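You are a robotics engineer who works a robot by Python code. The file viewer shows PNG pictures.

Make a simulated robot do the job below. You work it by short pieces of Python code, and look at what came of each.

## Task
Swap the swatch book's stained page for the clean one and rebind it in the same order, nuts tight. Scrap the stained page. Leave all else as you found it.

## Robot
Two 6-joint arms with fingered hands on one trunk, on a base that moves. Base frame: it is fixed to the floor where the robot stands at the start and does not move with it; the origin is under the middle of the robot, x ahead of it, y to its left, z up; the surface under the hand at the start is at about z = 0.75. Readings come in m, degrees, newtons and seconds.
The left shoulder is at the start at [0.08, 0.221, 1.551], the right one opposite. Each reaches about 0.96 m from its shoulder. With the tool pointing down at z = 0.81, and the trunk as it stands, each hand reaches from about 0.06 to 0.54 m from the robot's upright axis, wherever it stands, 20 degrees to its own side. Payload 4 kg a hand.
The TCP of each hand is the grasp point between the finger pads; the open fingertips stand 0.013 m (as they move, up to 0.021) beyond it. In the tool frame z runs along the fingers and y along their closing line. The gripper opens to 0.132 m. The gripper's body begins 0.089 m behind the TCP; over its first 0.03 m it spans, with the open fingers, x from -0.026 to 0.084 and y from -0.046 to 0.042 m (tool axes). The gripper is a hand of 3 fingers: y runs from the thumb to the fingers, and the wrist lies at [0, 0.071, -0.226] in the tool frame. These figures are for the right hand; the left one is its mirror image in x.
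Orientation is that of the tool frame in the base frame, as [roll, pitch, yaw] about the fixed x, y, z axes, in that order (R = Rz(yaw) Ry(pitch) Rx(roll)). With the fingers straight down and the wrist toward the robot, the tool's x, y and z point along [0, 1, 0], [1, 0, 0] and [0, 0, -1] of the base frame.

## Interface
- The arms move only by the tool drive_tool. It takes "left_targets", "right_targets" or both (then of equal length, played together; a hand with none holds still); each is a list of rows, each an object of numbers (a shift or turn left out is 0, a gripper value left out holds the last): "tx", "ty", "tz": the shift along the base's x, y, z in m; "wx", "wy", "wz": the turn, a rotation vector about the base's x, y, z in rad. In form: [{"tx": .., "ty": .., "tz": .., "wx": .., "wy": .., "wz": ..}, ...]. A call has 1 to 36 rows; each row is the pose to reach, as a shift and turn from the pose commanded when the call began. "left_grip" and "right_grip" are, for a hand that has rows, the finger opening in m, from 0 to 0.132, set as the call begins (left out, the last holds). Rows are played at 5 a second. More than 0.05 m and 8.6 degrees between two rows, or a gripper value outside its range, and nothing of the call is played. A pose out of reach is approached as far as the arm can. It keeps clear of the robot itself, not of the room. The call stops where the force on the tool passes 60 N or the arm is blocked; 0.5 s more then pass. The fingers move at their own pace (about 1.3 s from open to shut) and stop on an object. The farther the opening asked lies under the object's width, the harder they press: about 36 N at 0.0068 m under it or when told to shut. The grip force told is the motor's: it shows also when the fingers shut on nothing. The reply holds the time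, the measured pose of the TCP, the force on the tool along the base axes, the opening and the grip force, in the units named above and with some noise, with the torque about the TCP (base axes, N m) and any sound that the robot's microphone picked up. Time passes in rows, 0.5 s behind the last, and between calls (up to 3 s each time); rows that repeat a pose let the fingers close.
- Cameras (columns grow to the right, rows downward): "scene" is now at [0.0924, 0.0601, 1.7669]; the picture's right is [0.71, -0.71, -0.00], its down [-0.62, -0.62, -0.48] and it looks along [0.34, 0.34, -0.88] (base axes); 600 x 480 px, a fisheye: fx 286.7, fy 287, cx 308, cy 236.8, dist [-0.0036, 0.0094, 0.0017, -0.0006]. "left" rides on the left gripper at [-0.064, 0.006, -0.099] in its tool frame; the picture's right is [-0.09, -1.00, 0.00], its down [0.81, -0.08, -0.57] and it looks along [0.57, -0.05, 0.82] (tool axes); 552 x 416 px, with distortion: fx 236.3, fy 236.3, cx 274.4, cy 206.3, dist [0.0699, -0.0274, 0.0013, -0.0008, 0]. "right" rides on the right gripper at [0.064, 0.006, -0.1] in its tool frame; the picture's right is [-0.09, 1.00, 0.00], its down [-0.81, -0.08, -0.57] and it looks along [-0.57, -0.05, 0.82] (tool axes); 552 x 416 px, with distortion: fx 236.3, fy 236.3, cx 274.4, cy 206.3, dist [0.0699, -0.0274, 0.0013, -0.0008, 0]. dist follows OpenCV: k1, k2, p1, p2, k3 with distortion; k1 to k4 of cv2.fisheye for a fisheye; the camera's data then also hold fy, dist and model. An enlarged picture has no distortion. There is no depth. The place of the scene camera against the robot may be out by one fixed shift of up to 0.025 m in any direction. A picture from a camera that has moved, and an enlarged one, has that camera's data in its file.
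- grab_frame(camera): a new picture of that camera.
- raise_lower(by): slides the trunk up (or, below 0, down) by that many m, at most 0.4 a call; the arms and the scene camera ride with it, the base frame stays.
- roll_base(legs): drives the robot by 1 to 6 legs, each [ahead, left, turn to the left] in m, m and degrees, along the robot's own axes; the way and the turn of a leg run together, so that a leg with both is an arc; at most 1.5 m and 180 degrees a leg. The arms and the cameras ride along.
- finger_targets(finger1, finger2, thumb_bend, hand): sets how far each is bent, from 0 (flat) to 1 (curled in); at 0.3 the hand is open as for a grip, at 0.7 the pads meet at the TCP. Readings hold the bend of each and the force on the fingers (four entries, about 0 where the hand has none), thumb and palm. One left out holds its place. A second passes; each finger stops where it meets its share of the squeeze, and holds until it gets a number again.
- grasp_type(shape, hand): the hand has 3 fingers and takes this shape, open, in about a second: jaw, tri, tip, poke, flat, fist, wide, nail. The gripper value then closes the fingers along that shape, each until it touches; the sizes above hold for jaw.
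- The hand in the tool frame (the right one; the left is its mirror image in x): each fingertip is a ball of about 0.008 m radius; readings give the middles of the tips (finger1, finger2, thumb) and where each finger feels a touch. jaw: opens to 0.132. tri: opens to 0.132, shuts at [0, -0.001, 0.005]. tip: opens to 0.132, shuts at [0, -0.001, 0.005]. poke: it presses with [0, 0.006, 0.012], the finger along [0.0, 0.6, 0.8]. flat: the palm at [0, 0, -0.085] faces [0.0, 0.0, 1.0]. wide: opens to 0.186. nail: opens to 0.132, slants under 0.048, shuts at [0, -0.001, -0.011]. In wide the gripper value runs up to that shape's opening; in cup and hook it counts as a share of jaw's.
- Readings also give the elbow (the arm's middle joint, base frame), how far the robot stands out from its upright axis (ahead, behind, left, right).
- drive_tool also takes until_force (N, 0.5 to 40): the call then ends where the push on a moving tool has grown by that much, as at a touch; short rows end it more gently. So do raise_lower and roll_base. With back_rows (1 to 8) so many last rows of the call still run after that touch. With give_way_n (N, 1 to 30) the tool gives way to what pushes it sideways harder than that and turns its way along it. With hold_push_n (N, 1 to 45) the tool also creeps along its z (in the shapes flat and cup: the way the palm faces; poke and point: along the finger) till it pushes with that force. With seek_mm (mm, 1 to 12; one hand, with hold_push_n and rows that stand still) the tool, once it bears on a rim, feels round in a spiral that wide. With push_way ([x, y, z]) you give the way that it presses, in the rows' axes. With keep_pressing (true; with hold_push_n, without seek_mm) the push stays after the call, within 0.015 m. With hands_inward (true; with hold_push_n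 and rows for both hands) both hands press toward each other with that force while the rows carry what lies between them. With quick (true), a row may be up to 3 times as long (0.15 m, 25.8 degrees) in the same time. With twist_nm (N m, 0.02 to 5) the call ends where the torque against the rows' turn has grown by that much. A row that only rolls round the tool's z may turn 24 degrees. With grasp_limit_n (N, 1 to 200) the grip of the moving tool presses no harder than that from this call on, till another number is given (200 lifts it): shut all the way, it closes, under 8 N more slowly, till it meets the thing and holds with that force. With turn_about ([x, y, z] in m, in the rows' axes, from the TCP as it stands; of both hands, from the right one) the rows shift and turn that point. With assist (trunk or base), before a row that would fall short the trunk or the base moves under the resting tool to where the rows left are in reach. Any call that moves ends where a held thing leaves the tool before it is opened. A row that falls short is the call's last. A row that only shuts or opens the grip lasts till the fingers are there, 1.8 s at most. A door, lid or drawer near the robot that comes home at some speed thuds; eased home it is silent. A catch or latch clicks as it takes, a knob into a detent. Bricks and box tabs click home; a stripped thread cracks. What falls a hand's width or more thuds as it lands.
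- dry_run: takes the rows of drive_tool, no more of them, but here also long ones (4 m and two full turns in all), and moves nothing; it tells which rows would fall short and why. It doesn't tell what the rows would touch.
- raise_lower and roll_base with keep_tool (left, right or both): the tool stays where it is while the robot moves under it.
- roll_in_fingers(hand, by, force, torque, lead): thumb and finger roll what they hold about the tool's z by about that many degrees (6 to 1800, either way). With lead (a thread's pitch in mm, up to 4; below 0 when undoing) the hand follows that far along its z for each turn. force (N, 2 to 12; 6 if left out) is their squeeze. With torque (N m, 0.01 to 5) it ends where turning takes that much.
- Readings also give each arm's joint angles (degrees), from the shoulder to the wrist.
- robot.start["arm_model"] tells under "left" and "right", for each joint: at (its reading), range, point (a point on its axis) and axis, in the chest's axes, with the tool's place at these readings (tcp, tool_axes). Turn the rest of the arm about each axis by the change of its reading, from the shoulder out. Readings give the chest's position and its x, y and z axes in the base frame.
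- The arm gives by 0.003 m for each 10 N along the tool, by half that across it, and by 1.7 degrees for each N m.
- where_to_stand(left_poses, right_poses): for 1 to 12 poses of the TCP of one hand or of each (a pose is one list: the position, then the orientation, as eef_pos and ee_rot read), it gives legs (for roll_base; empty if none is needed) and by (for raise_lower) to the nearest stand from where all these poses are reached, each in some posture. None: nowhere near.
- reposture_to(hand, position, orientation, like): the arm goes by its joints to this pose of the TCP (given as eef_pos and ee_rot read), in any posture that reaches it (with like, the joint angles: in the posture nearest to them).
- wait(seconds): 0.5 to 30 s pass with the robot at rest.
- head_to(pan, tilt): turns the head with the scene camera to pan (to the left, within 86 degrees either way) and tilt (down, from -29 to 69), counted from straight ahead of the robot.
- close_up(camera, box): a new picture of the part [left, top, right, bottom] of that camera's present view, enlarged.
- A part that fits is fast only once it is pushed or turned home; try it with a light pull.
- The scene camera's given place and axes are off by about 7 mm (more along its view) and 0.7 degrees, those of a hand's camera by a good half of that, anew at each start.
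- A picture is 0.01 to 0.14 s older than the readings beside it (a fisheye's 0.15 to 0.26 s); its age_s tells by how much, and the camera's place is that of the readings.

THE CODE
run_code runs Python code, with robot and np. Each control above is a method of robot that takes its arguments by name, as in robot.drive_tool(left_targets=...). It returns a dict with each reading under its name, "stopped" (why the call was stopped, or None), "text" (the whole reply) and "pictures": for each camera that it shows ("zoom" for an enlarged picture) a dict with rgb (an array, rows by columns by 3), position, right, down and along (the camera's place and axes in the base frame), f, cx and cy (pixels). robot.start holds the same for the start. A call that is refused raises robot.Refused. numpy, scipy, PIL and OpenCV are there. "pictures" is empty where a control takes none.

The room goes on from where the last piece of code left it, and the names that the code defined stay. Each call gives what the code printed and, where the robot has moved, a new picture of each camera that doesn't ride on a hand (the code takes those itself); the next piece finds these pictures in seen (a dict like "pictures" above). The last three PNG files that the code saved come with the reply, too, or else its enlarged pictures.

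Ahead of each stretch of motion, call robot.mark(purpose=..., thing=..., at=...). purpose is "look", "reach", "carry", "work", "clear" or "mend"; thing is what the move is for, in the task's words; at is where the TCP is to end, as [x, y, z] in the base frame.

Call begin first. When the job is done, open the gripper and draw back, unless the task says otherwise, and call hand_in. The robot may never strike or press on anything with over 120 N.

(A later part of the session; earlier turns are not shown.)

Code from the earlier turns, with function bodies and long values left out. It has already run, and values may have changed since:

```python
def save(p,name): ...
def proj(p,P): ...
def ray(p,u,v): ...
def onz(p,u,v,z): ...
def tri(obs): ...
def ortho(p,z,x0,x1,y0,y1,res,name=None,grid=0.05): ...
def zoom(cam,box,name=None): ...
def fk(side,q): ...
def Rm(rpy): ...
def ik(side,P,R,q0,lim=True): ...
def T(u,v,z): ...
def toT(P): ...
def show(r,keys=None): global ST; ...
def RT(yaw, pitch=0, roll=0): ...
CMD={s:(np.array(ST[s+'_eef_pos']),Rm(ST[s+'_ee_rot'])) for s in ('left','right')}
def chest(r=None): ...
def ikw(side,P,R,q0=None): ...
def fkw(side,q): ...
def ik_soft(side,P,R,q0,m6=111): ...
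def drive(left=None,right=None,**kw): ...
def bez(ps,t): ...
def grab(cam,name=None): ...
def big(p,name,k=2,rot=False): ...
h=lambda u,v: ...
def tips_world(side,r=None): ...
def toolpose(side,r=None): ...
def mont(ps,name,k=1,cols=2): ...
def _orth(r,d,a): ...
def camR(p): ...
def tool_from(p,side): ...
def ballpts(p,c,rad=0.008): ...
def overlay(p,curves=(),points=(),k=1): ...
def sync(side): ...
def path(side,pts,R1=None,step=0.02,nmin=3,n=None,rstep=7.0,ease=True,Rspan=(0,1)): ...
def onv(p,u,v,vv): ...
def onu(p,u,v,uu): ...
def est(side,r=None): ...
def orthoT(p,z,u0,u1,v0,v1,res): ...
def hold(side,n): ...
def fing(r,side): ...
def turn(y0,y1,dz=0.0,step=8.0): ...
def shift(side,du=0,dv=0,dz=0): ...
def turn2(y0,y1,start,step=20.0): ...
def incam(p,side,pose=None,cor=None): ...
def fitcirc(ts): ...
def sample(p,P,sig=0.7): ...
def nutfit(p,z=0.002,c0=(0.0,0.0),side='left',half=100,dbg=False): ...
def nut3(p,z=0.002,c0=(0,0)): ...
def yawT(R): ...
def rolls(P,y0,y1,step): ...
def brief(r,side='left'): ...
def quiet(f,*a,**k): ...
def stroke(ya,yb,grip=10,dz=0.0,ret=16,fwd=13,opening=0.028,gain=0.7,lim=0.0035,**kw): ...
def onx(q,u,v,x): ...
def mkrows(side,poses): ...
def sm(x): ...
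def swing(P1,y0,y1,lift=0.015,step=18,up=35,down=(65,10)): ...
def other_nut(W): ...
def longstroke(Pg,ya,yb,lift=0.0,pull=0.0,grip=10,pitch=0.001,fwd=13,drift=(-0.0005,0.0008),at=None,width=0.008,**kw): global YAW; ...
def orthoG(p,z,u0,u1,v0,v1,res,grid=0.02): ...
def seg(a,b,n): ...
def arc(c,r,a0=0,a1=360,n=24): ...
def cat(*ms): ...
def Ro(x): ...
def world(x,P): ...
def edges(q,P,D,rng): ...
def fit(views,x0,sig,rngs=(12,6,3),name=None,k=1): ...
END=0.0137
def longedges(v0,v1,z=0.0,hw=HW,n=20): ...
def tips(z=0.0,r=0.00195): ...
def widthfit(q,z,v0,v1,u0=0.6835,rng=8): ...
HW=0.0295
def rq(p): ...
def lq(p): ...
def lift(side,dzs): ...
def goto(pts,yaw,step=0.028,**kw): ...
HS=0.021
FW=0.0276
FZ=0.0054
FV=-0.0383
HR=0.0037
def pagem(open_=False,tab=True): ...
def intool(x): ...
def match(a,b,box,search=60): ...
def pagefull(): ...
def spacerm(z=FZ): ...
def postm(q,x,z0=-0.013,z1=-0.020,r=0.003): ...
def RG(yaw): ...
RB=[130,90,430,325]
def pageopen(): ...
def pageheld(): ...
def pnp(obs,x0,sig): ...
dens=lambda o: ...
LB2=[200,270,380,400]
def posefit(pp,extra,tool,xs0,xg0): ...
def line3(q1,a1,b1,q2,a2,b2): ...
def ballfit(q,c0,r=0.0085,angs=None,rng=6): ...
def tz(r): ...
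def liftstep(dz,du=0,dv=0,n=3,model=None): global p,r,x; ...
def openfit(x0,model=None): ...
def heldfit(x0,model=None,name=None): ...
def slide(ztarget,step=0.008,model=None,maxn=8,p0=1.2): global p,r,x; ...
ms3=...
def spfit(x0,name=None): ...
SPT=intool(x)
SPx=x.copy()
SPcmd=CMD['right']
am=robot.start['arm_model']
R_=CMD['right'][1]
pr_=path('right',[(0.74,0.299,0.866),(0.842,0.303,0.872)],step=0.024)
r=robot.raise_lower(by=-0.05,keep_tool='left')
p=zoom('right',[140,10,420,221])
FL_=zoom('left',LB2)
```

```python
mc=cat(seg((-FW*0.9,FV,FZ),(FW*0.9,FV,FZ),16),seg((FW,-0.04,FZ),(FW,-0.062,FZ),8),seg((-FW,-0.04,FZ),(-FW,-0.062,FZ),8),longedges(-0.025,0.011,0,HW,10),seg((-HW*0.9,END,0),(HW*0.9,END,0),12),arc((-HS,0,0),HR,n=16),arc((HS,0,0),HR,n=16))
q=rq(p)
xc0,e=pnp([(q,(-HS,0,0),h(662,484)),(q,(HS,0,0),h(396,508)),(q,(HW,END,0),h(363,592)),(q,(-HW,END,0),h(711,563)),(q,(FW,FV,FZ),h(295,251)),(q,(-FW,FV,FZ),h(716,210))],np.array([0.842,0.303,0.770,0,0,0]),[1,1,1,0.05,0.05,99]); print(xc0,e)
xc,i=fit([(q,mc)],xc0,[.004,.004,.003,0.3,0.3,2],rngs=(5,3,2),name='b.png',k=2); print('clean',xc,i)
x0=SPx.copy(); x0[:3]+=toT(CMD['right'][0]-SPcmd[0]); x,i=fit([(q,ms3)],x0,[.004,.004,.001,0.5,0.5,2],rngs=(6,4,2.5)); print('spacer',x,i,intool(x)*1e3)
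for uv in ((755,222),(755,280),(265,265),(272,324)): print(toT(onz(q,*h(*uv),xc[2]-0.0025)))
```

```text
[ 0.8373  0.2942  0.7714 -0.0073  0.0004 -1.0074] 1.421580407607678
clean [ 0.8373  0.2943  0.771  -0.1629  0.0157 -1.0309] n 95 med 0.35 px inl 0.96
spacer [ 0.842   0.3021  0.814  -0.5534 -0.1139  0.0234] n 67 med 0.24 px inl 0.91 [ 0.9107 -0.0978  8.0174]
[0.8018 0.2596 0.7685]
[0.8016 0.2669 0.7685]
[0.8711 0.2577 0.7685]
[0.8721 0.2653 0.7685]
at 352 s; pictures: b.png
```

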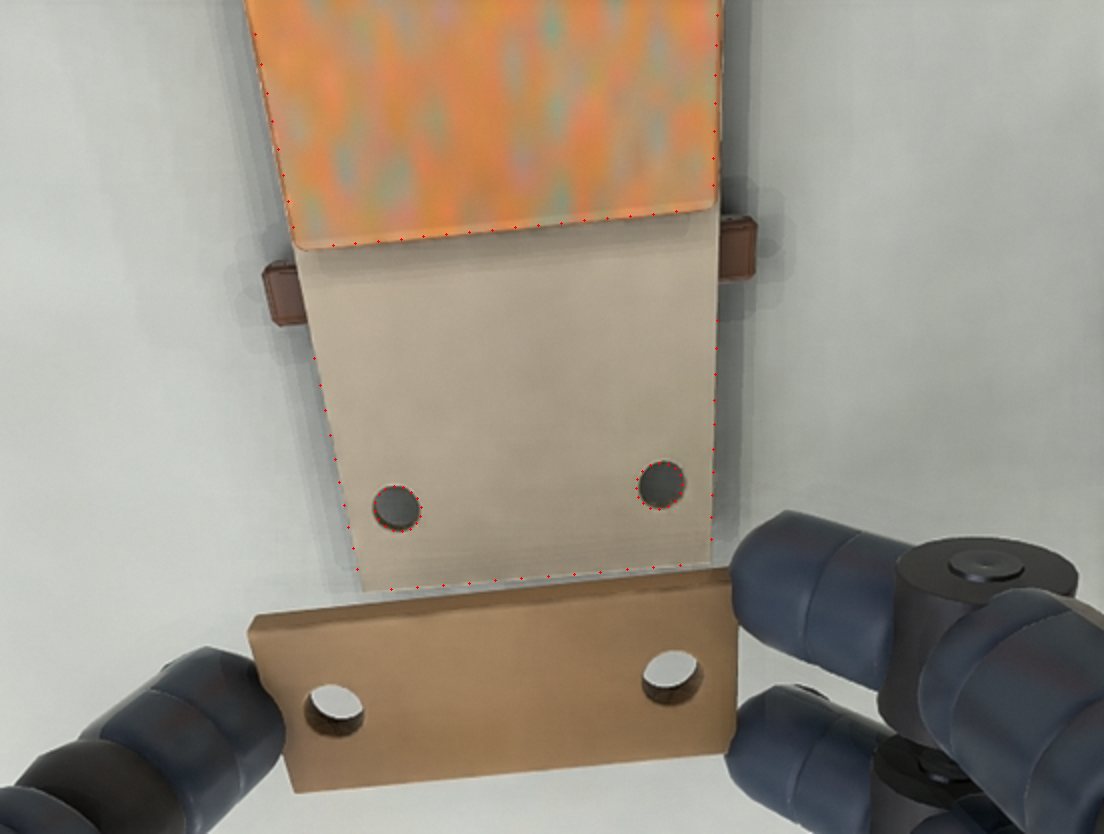

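```python
P,R=CMD['right']; D=xc[:3]-x[:3]; tgt=toT(P)+D+[0,0,0.0035]; R_=RG(-90.6+(xc[5]-x[5]))
pr_=path('right',[(tgt[0],tgt[1],0.800),tuple(tgt)],R1=R_,step=0.010,Rspan=(0,0.5))
r=drive(right=pr_+[pr_[-1]])
mc2=cat(seg((-FW*0.9,FV,FZ),(FW*0.9,FV,FZ),16),seg((FW,-0.04,FZ),(FW,-0.075,FZ),12),seg((-FW,-0.04,FZ),(-FW,-0.075,FZ),12),longedges(-0.026,-0.020,0,HW,4))
def both():
    global x,xc2,p
    p=zoom('right',[120,0,440,241]); q=rq(p)
    xc2,i=fit([(q,mc2)],xc,[.004,.004,.003,0.05,0.05,2],rngs=(10,5,2),name='b.png',k=2); print('clean',xc2,i)
    x0=x.copy(); x0[:3]=toT(CMD['right'][0]+CMD['right'][1]@SPT); x0[5]=xc[5]; x,i=fit([(q,ms3)],x0,[.004,.004,.0003,0.5,0.5,2],rngs=(6,4,2.5)); print('spacer',x,i,intool(x)*1e3); print('diff mm',(xc2-x)[:3]*1e3,(xc2-x)[5])
both(); zoom('right',[205,120,345,226],'a.png')
```

```text
t 353.2 stopped: None
R T [0.8384 0.2957 0.7807] rot [179.2, -0.4, -81.5] F [-0.3, 0.2, -0.3] M [0.0, 0.02, -0.01] w 0.0555 gf 3.2 q [-43.0, 48.0, 0.0, 41.3, -30.5, -63.0, -127.4]
clean [ 0.837   0.2947  0.7735 -0.1652  0.0149 -1.1422] n 44 med 0.14 px inl 0.98
spacer [ 0.8373  0.2943  0.7744 -0.6281 -0.1348 -1.026 ] n 67 med 0.23 px inl 0.97 [ 0.9503 -0.1003  8.1297]
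diff mm [-0.3148  0.4322 -0.8884] -0.11622236783821283
at 353 s; pictures: scene, b.png, a.png
```

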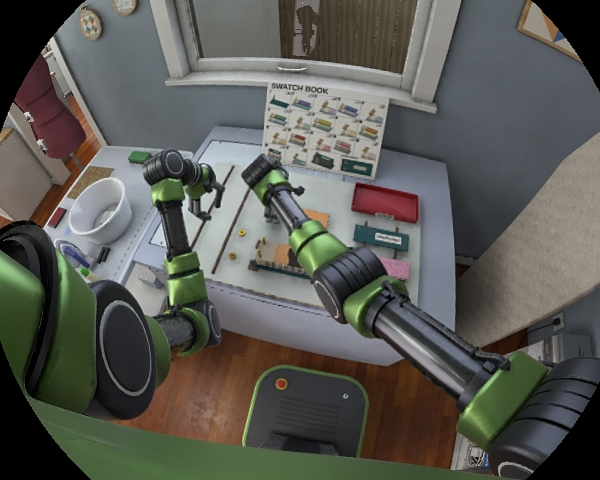

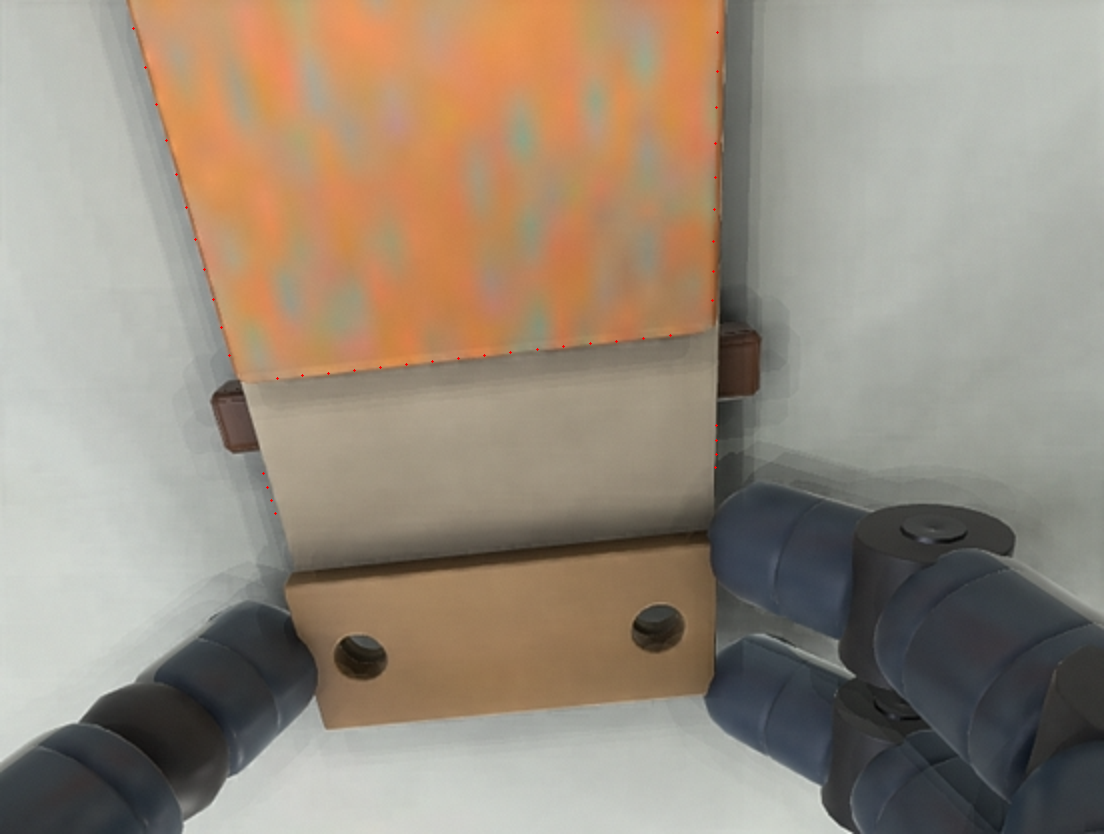

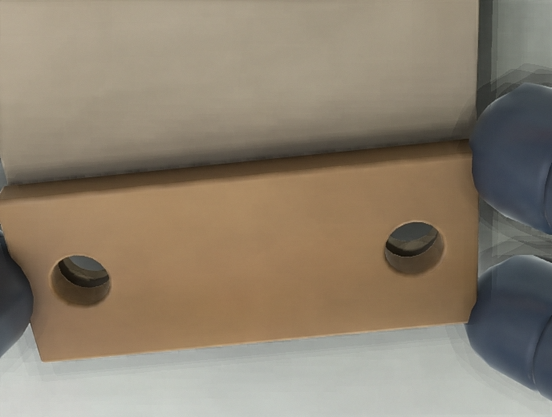

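```python
q=rq(p); ca=[]
pf=grab('right'); qf=rq(pf)
o=[]
for s_ in (1,-1):
    c=proj(qf,world(x,np.array([[s_*HS,0,0.003]])))[0]
    z6=zoom('right',[c[0]-16,c[1]-12,c[0]+16,c[1]+12]); qq=rq(z6)
    th=np.linspace(0,2*np.pi,40); ring=lambda z:np.c_[s_*HS+HR*np.cos(th),HR*np.sin(th),np.full(40,z)]
    im=np.clip(z6['rgb'].astype(float)*1.8,0,255).astype(np.uint8); z6['rgb']=im; qq['rgb']=im
    o+=[z6,overlay(qq,[proj(qq,world(x,ring(z))) for z in (FZ,0,-0.0025)])]
mont(o,'a.png')
mc3=cat(longedges(-0.027,-0.019,0,HW,8),seg((-FW*0.9,FV,FZ),(FW*0.9,FV,FZ),16))
xx,i=fit([(q,mc3)],xc2-[0,0,0.001,0,0,0],[.004,.004,.003,0.05,0.05,2],rngs=(6,4,2),name='b.png',k=2); print(xx,i,(xx-x)[:3]*1e3)
```

```text
[ 0.8369  0.295   0.7723 -0.1652  0.0149 -1.074 ] n 32 med 0.02 px inl 1.00 [-0.3918  0.6779 -2.0799]
at 353 s; pictures: a.png, b.png
```

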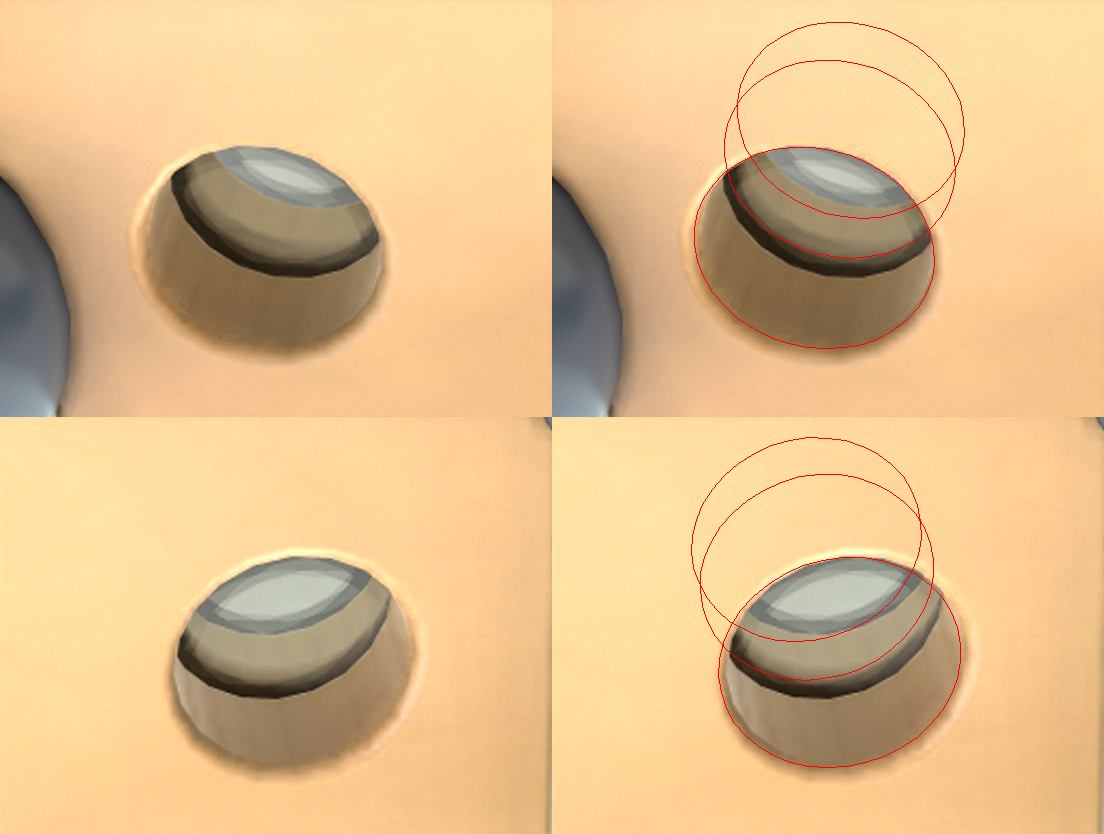

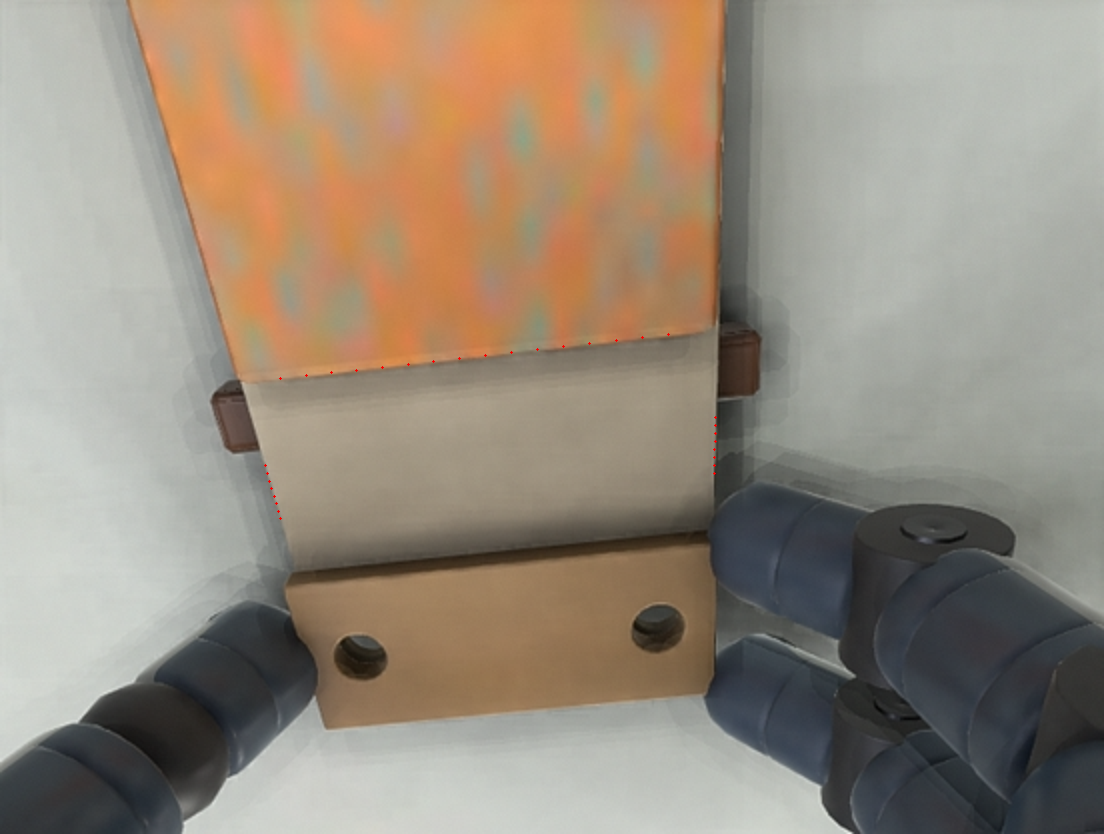

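```python
def holes(name='a.png'):
    pf=grab('right'); qf=rq(pf); o=[]
    for s_ in (1,-1):
        c=proj(qf,world(x,np.array([[s_*HS,0,0.003]])))[0]
        z6=zoom('right',[c[0]-16,c[1]-12,c[0]+16,c[1]+12]); z6['rgb']=np.clip(z6['rgb'].astype(float)*1.6,0,255).astype(np.uint8); o.append(z6)
    mont(o,name)
def both():
    global x,xc2,p
    p=zoom('right',[120,0,440,241]); q=rq(p)
    xc2,i=fit([(q,mc3)],xx,[.004,.004,.003,0.05,0.05,2],rngs=(10,5,2),name='b.png',k=2); print('clean',xc2,i)
    x0=x.copy(); x0[:3]=toT(CMD['right'][0]+CMD['right'][1]@SPT); x0[5]=xc[5]; x,i=fit([(q,ms3)],x0,[.004,.004,.0003,0.5,0.5,2],rngs=(6,4,2.5)); print('spacer',x,i,intool(x)*1e3); print('diff mm',(xc2-x)[:3]*1e3,(xc2-x)[5])
P,R=CMD['right']; r=drive(right=[(P+T(-0.0003,0.0006,-0.002)*f,R) for f in (0.5,1,1)]); print(r['right_touch'])
both(); holes()
```

```text
t 353.9 stopped: None
R T [0.8373 0.2954 0.7798] rot [179.3, -0.5, -81.5] F [0.2, -0.1, 0.7] M [0.0, -0.01, 0.0] w 0.0554 gf 4.1 q [-43.1, 48.0, 0.0, 41.0, -30.6, -62.7, -127.1]
[[0.011, 0.0285, 0.0053], [-0.0105, 0.0296, 0.0046], [0.0, -0.0287, 0.0043]]
clean [ 0.8374  0.2954  0.772  -0.1654  0.0149 -1.1998] n 32 med 0.21 px inl 1.00
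spacer [ 0.837   0.295   0.7724 -1.0637 -0.1843 -1.1404] n 67 med 0.27 px inl 0.96 [ 0.8203 -0.1168  8.1058]
diff mm [ 0.4111  0.3933 -0.4014] -0.05944130866562514
at 354 s; pictures: scene, b.png, a.png
```

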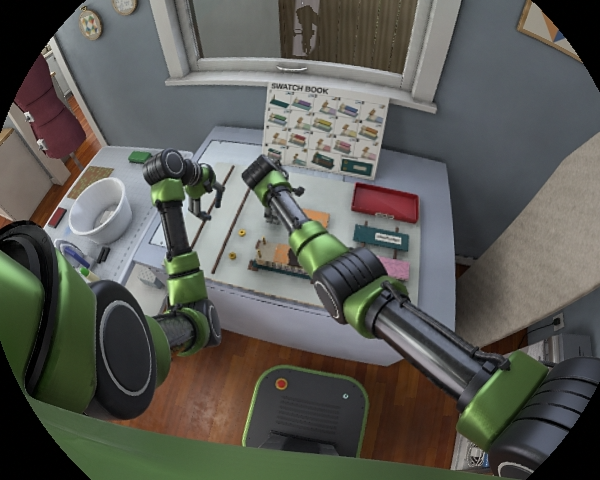

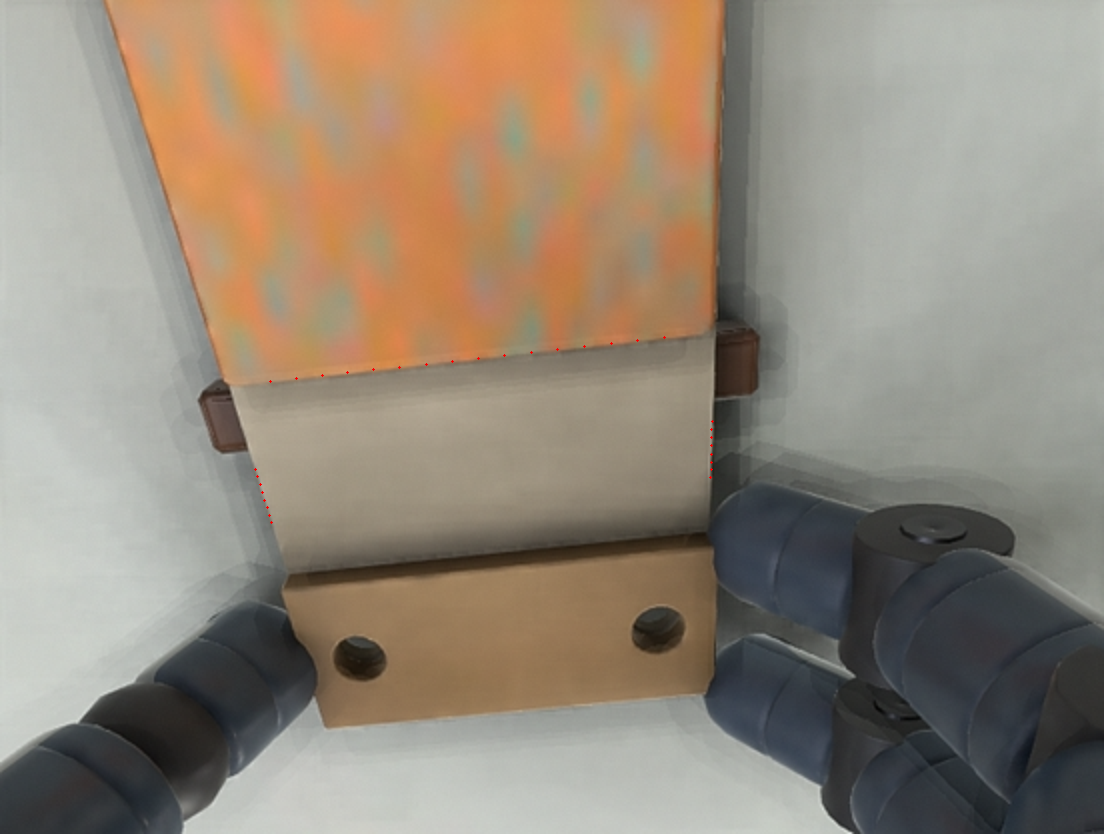

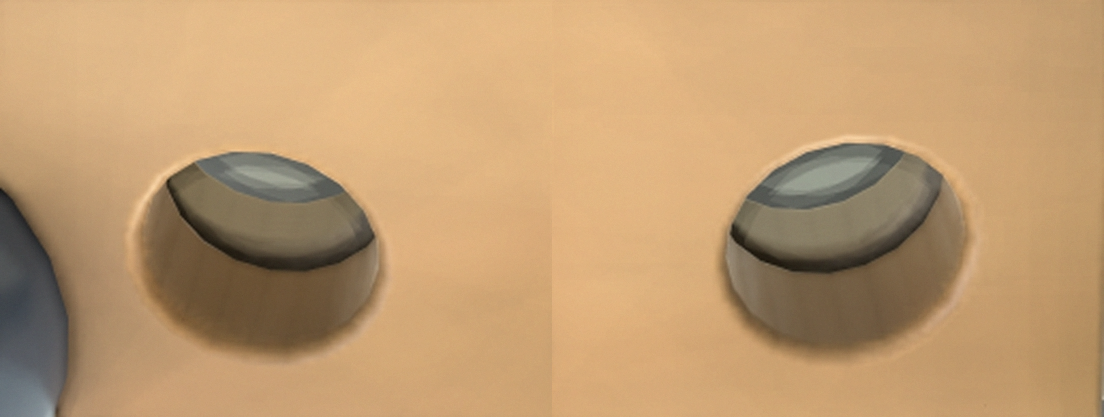

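```python
robot.mark(purpose='clear',thing='spacer on the clean page',at=[float(v) for v in CMD['right'][0]+[0,0,0.018]])
r=quiet(drive,right=lift('right',[0.0,0.0,0.001,0.007,0.018]),right_grip=0.068); print(r['stopped'])
x[2]=0.7715; holes('c.png')
p=zoom('right',[120,0,440,241]); q=rq(p); xc2,i=fit([(q,mc3)],xc2,[.004,.004,.003,0.05,0.05,2],rngs=(10,5,2)); xs5,i2=fit([(q,ms3)],xc2,[.004,.004,.0003,0.05,0.05,2],rngs=(8,4,2.5)); print(xc2,i,xs5,i2)
robot.mark(purpose='reach',thing='stained page',at=[float(v) for v in T(0.6825,0.254,0.805)])
pr_=path('right',[(0.825,0.28,0.835),(0.6825,0.254,0.842),(0.6825,0.254,0.8052)],R1=RG(-90.6),step=0.026)
r=drive(right=pr_+[pr_[-1]])
mo2=cat(seg((-FW*0.9,FV,FZ),(FW*0.9,FV,FZ),16),seg((FW,-0.04,FZ),(FW,-0.07,FZ),10),seg((-FW,-0.04,FZ),(-FW,-0.07,FZ),10),longedges(-0.030,0.011,0,HW,14),seg((-0.012,END,0),(0.012,END,0),10),arc((-HS,0,0),HR,n=16),arc((HS,0,0),HR,n=16))
p=zoom('right',RB); x,i=fit([(rq(p),mo2)],[0.683,0.298,0.8022,0,0,-0.5],[.004,.004,.003,0.05,0.05,2],rngs=(12,5,2),name='b.png',k=2); print(x,i,intool(x)*1e3)
FL_=zoom('left',LB2); big(FL_,'a.png')
```

```text
None
[ 0.8386  0.2949  0.7734 -0.1655  0.0147 -1.1573] n 32 med 0.02 px inl 1.00 [ 0.8379  0.2952  0.7738 -0.1653  0.014  -0.9123] n 67 med 0.19 px inl 0.93
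t 359.3 stopped: None
R T [0.6824 0.2548 0.8023] rot [179.4, -0.3, -80.5] F [-0.7, 0.9, -0.5] M [0.0, -0.01, 0.01] w 0.0667 gf 0.1 q [-51.7, 22.1, 0.0, 89.4, -30.7, -85.7, -132.1]
[ 0.6831  0.2968  0.804  -0.0064 -0.0022 -0.1603] n 103 med 0.27 px inl 0.88 [-42.8441  -0.1235   1.162 ]
at 359 s; pictures: scene, c.png, b.png, a.png
```

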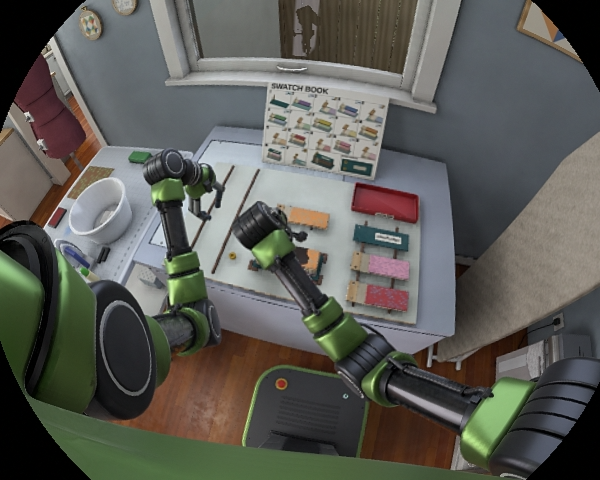

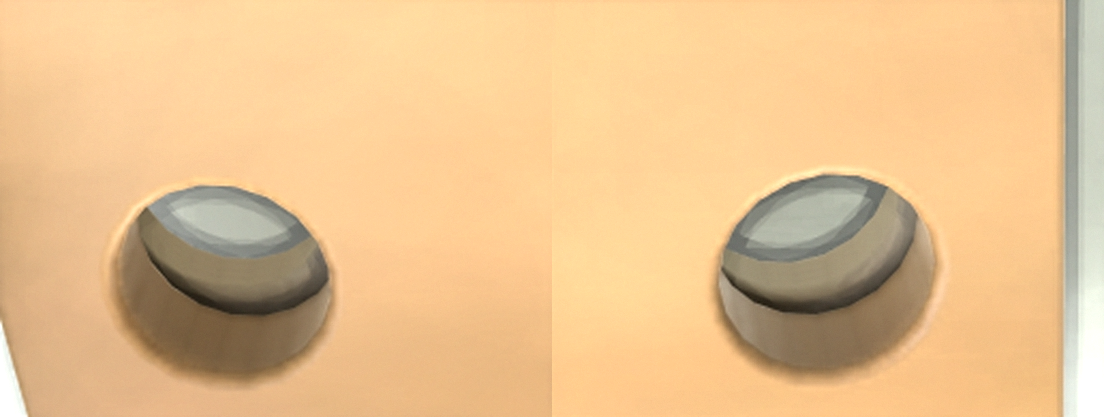

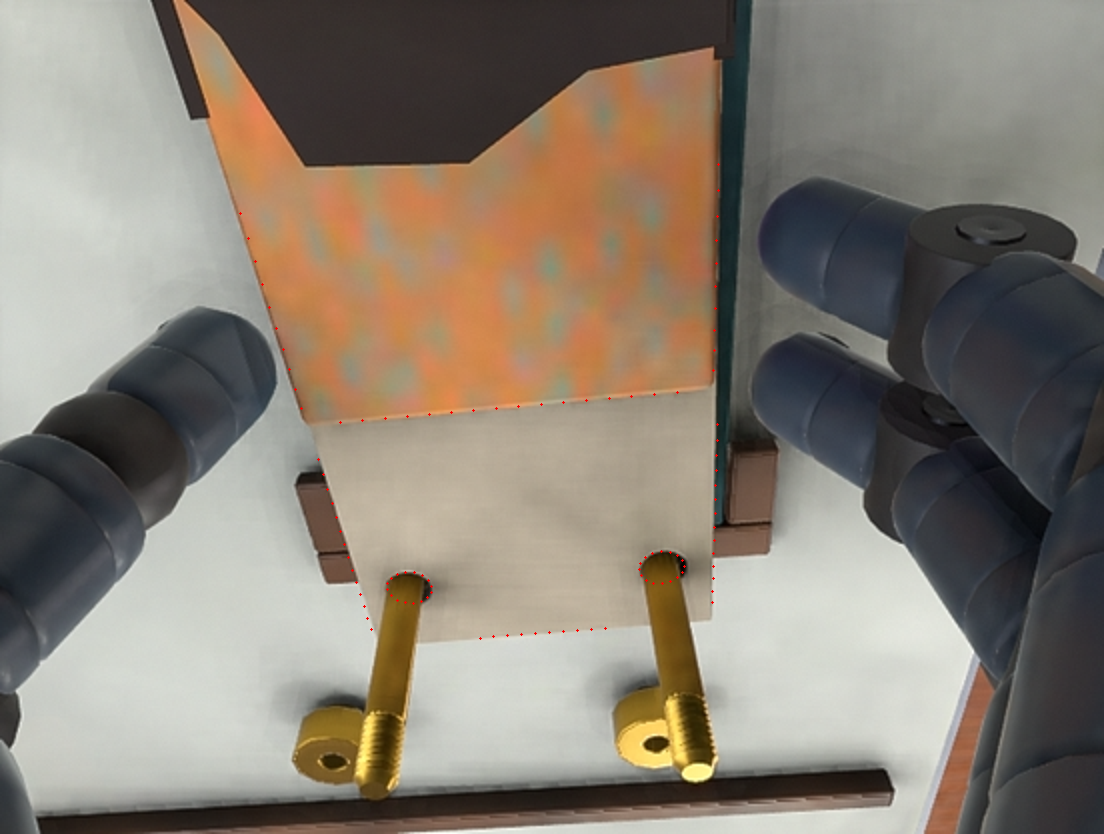

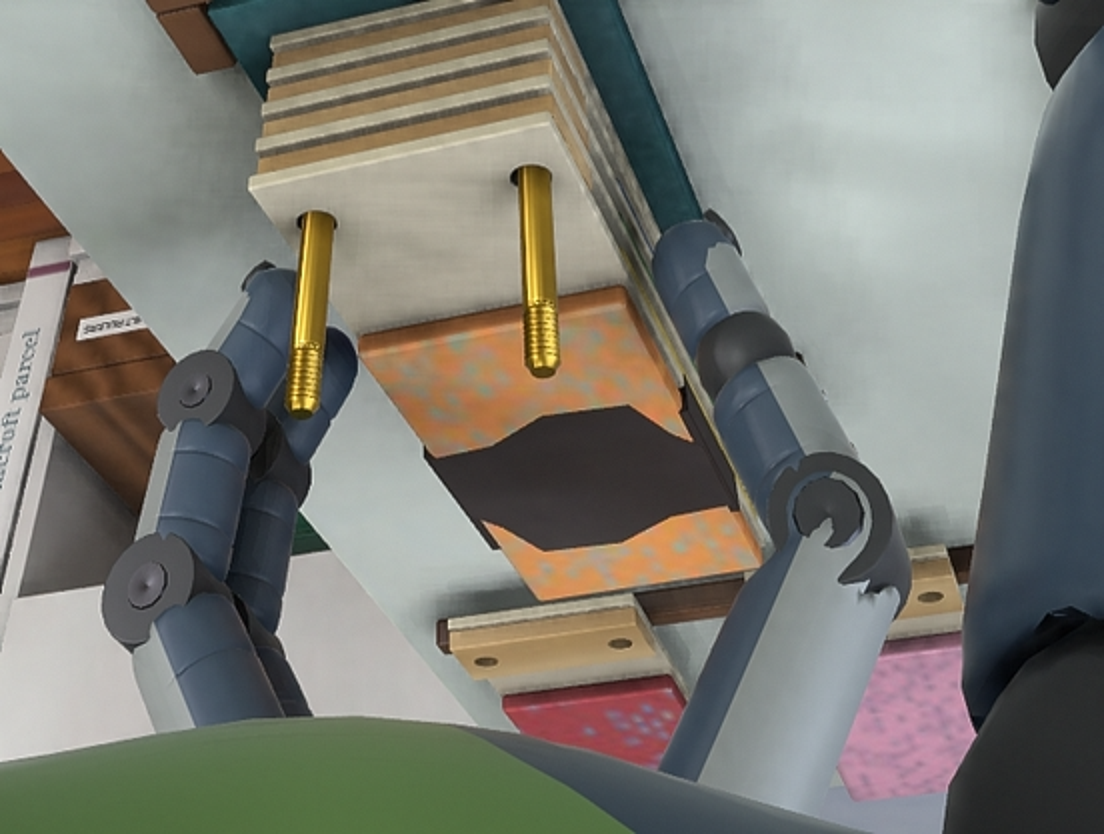

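```python
P,R=CMD['right']; r=quiet(drive,right=[(P+T(0,0,0.0014),R)]*2,right_grip=0.063); print(toT(r['right_eef_pos']))
x,p=openfit(x,mo2); zi=intool(x)[2]
mh2=cat(seg((-FW*0.8,FV,FZ),(FW*0.8,FV,FZ),16),seg((FW,-0.062,FZ),(FW,-0.078,FZ),8),seg((-FW,-0.070,FZ),(-FW,-0.08,FZ),5),longedges(-0.018,0.011,0,HW,14),seg((-0.012,END,0),(0.012,END,0),10),arc((-HS,0,0),HR,n=16),arc((HS,0,0),HR,n=16))
if 0.0020<zi<0.0037:
    r=drive(right=hold('right',4),right_grip=0.051,grasp_limit_n=6); fing(r,'right'); print(tz(r))
    x,p=heldfit(x,mh2,'b.png')
```

```text
[0.6816 0.255  0.8045]
  open fit [ 0.683   0.2974  0.8043 -0.0091 -0.0032 -0.0789] n 104 med 0.29 px inl 0.91 in tool [-43.3742  -0.0659   2.314 ]
t 361.4 stopped: None
R T [0.6829 0.255  0.804 ] rot [179.4, -0.3, -80.6] F [-0.1, -0.3, 0.3] M [0.0, 0.05, 0.0] w 0.0546 gf 5.7 q [-51.7, 22.2, 0.0, 89.5, -30.7, -85.9, -132.1]
  tips [[0.0119, 0.0351, 0.0044], [-0.0116, 0.0346, 0.005], [0.0002, -0.0354, 0.0039]] ff [2.7, 2.5, 0.1, 0.0, 5.5, 0.1] touch [[0.0122, 0.0292, 0.0045], [-0.0121, 0.0297, 0.0047], [-0.0006, -0.029, 0.0044]] meanF [0.13, -0.09, 0.21] {}
[0.1, -0.3, 0.5]
  fit [ 0.683   0.297   0.8054 -0.2287  0.2718 -0.7256] n 96 med 0.30 px inl 0.95 in tool [-43.0259  -0.0258   1.2412]
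at 361 s; pictures: scene, b.png
```

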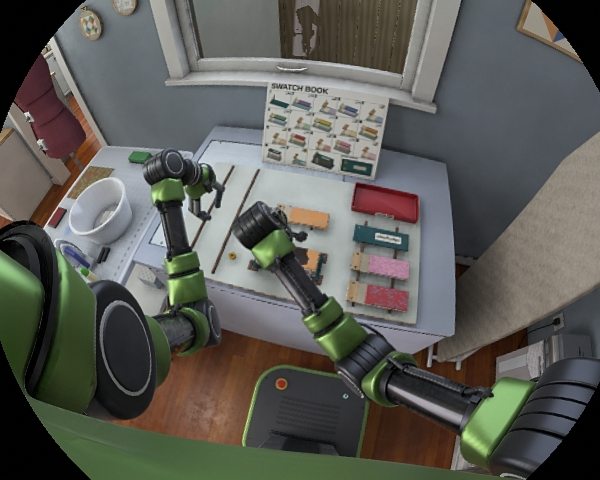

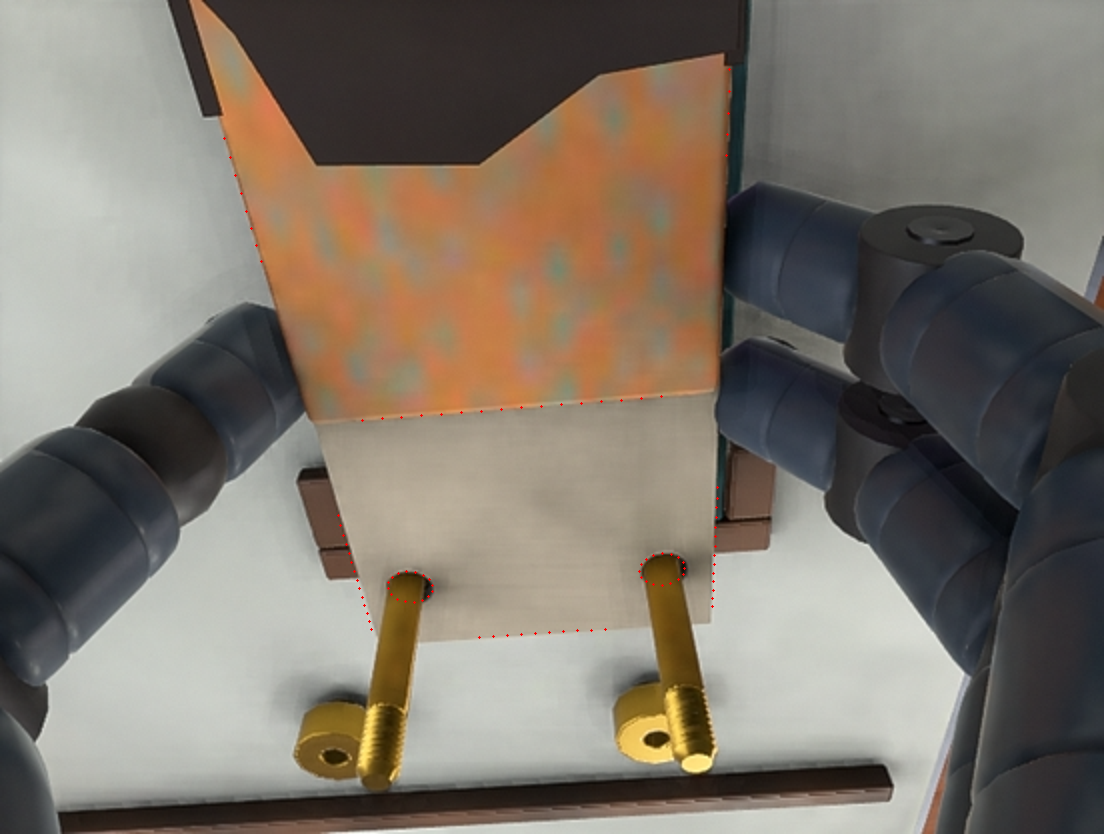

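```python
robot.mark(purpose='carry',thing='stained page, to the scrap tray',at=[float(v) for v in T(0.957,0.0,0.785)])
ok=slide(0.853,step=0.0095,model=mh2,p0=1.0); print(ok); big(p,'b.png'); FL_=zoom('left',LB2); big(FL_,'a.png')
pt=zoom('scene',[345,170,430,238],'c.png')
```

```text
fit [ 0.683   0.2961  0.818   2.3981 -0.5948 -1.2937] n 95 med 0.34 px inl 0.79 in tool [-42.0897  -0.0435  -1.9429]
    z 0.8161 None [0.6829 0.255  0.8153] meanF [-0.09 -0.18 -0.7 ] touch dz [0.2, -1.4, -0.3] w 0.0545
  fit [ 0.6829  0.297   0.8266  2.6114  0.2727 -0.7126] n 99 med 0.38 px inl 0.77 in tool [-43.0146   0.0944  -0.9929]
    z 0.8256 None [0.6836 0.2542 0.8249] meanF [ 0.06 -0.2  -0.55] touch dz [0.2, -1.4, 0.9] w 0.0545
  fit [ 0.6828  0.2969  0.837   3.7295  0.455  -0.6623] n 99 med 0.42 px inl 0.95 in tool [-42.9173   0.1432  -1.9335]
    z 0.8351 None [0.6824 0.2553 0.8342] meanF [-0.31 -0.52 -0.34] touch dz [0.7, -2.0, 0.4] w 0.0545
False
at 365 s; pictures: scene, b.png, a.png, c.png
```

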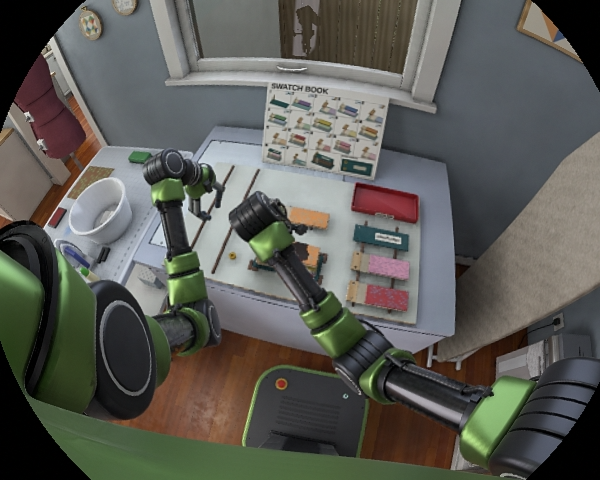

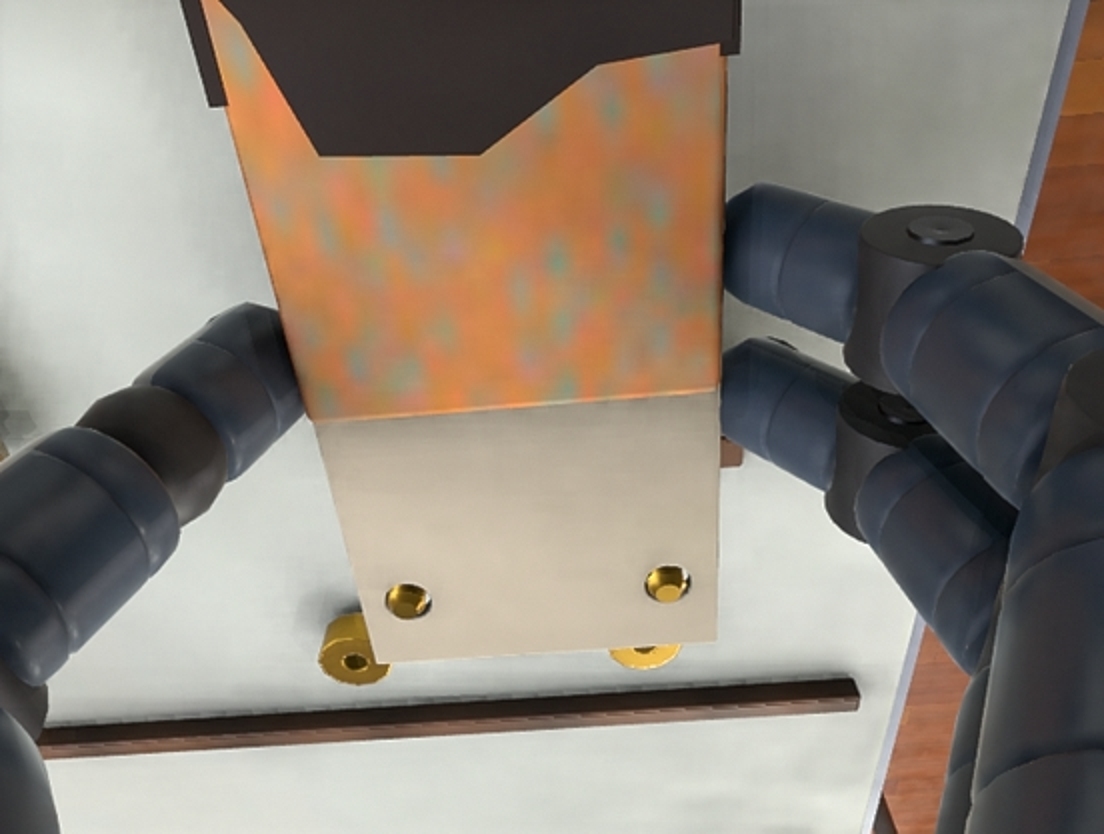

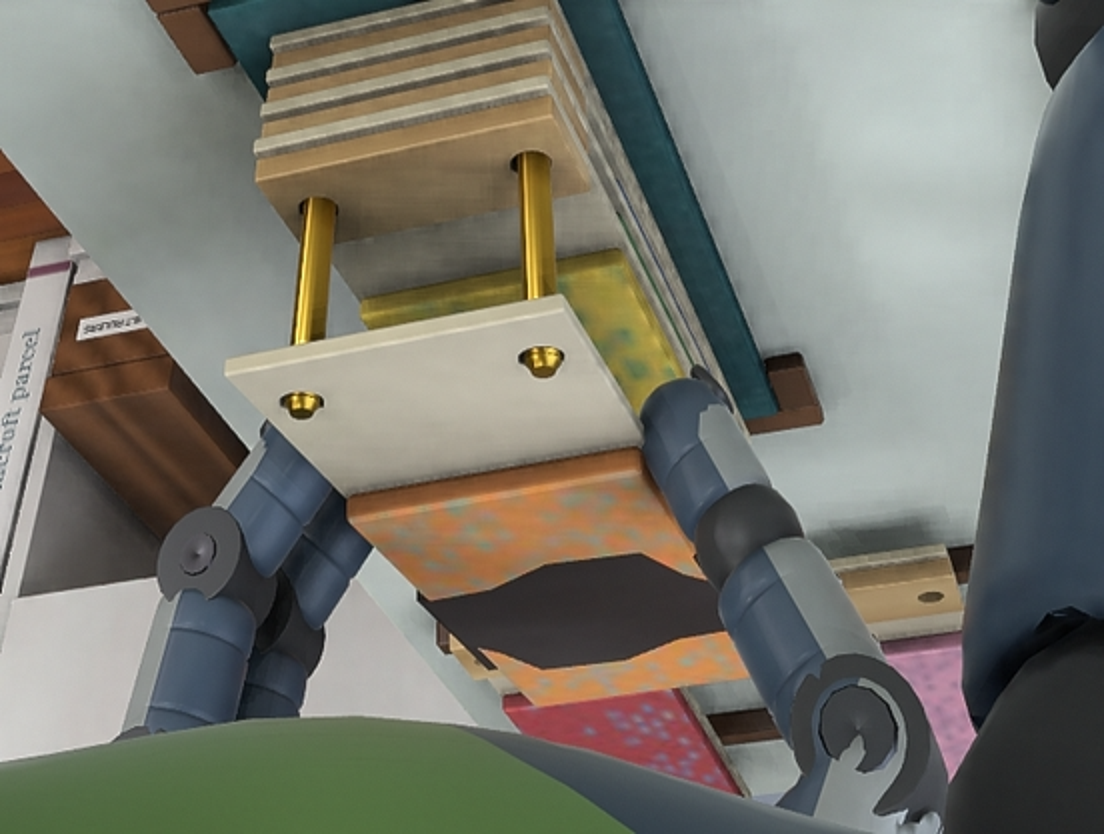

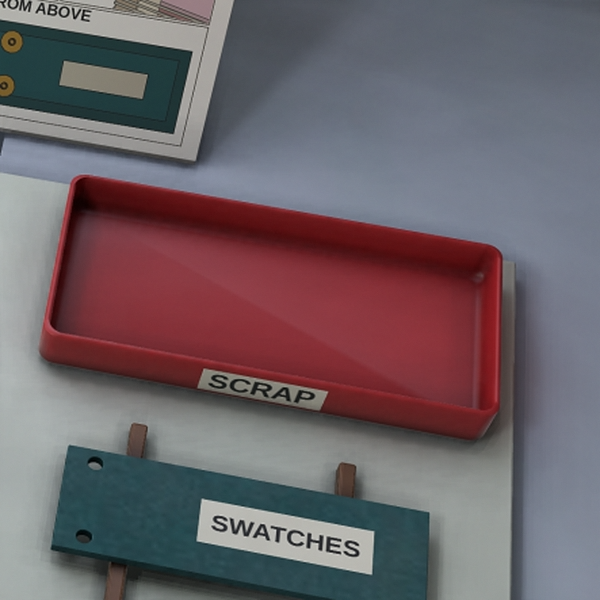

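```python
robot.mark(purpose='mend',thing='stained page',at=[float(v) for v in T(0.6825,0.244,0.8075)])
P,R=CMD['right']
r=quiet(drive,right=[(P+T(-0.0001,-0.0002,0)+[0,0,-0.013*f],R) for f in (0.15,0.4,0.7,1)]); x0=x.copy(); x0[2]-=0.013; x,p=heldfit(x0,mh2); print(r['stopped'],tz(r),r['right_wrist_force'])
if not r['stopped'] and x[3]<7:
    P,R=CMD['right']; r=quiet(drive,right=[(P+[0,0,-0.0145*f],R) for f in (0.3,0.6,0.85,1)]); x0=x.copy(); x0[2]-=0.016; x0[3]=1; x,p=heldfit(x0,mh2); print(r['stopped'],tz(r),r['right_wrist_force'])
big(p,'b.png'); FL_=zoom('left',LB2); big(FL_,'a.png')
```

```text
fit [ 0.6828  0.2972  0.8241  4.8643  0.7673 -0.2674] n 99 med 0.28 px inl 0.83 in tool [-43.3918   0.1201  -1.9685]
None [0.8, -1.9, 0.5] [0.6, -0.1, -1.6]
  fit [ 0.6827  0.2968  0.8076  1.0577  0.7366 -0.6111] n 95 med 0.34 px inl 0.85 in tool [-43.0432   0.1693  -0.026 ]
None [0.3, -0.9, -0.7] [-0.7, -1.0, -0.7]
at 368 s; pictures: scene, b.png, a.png
```

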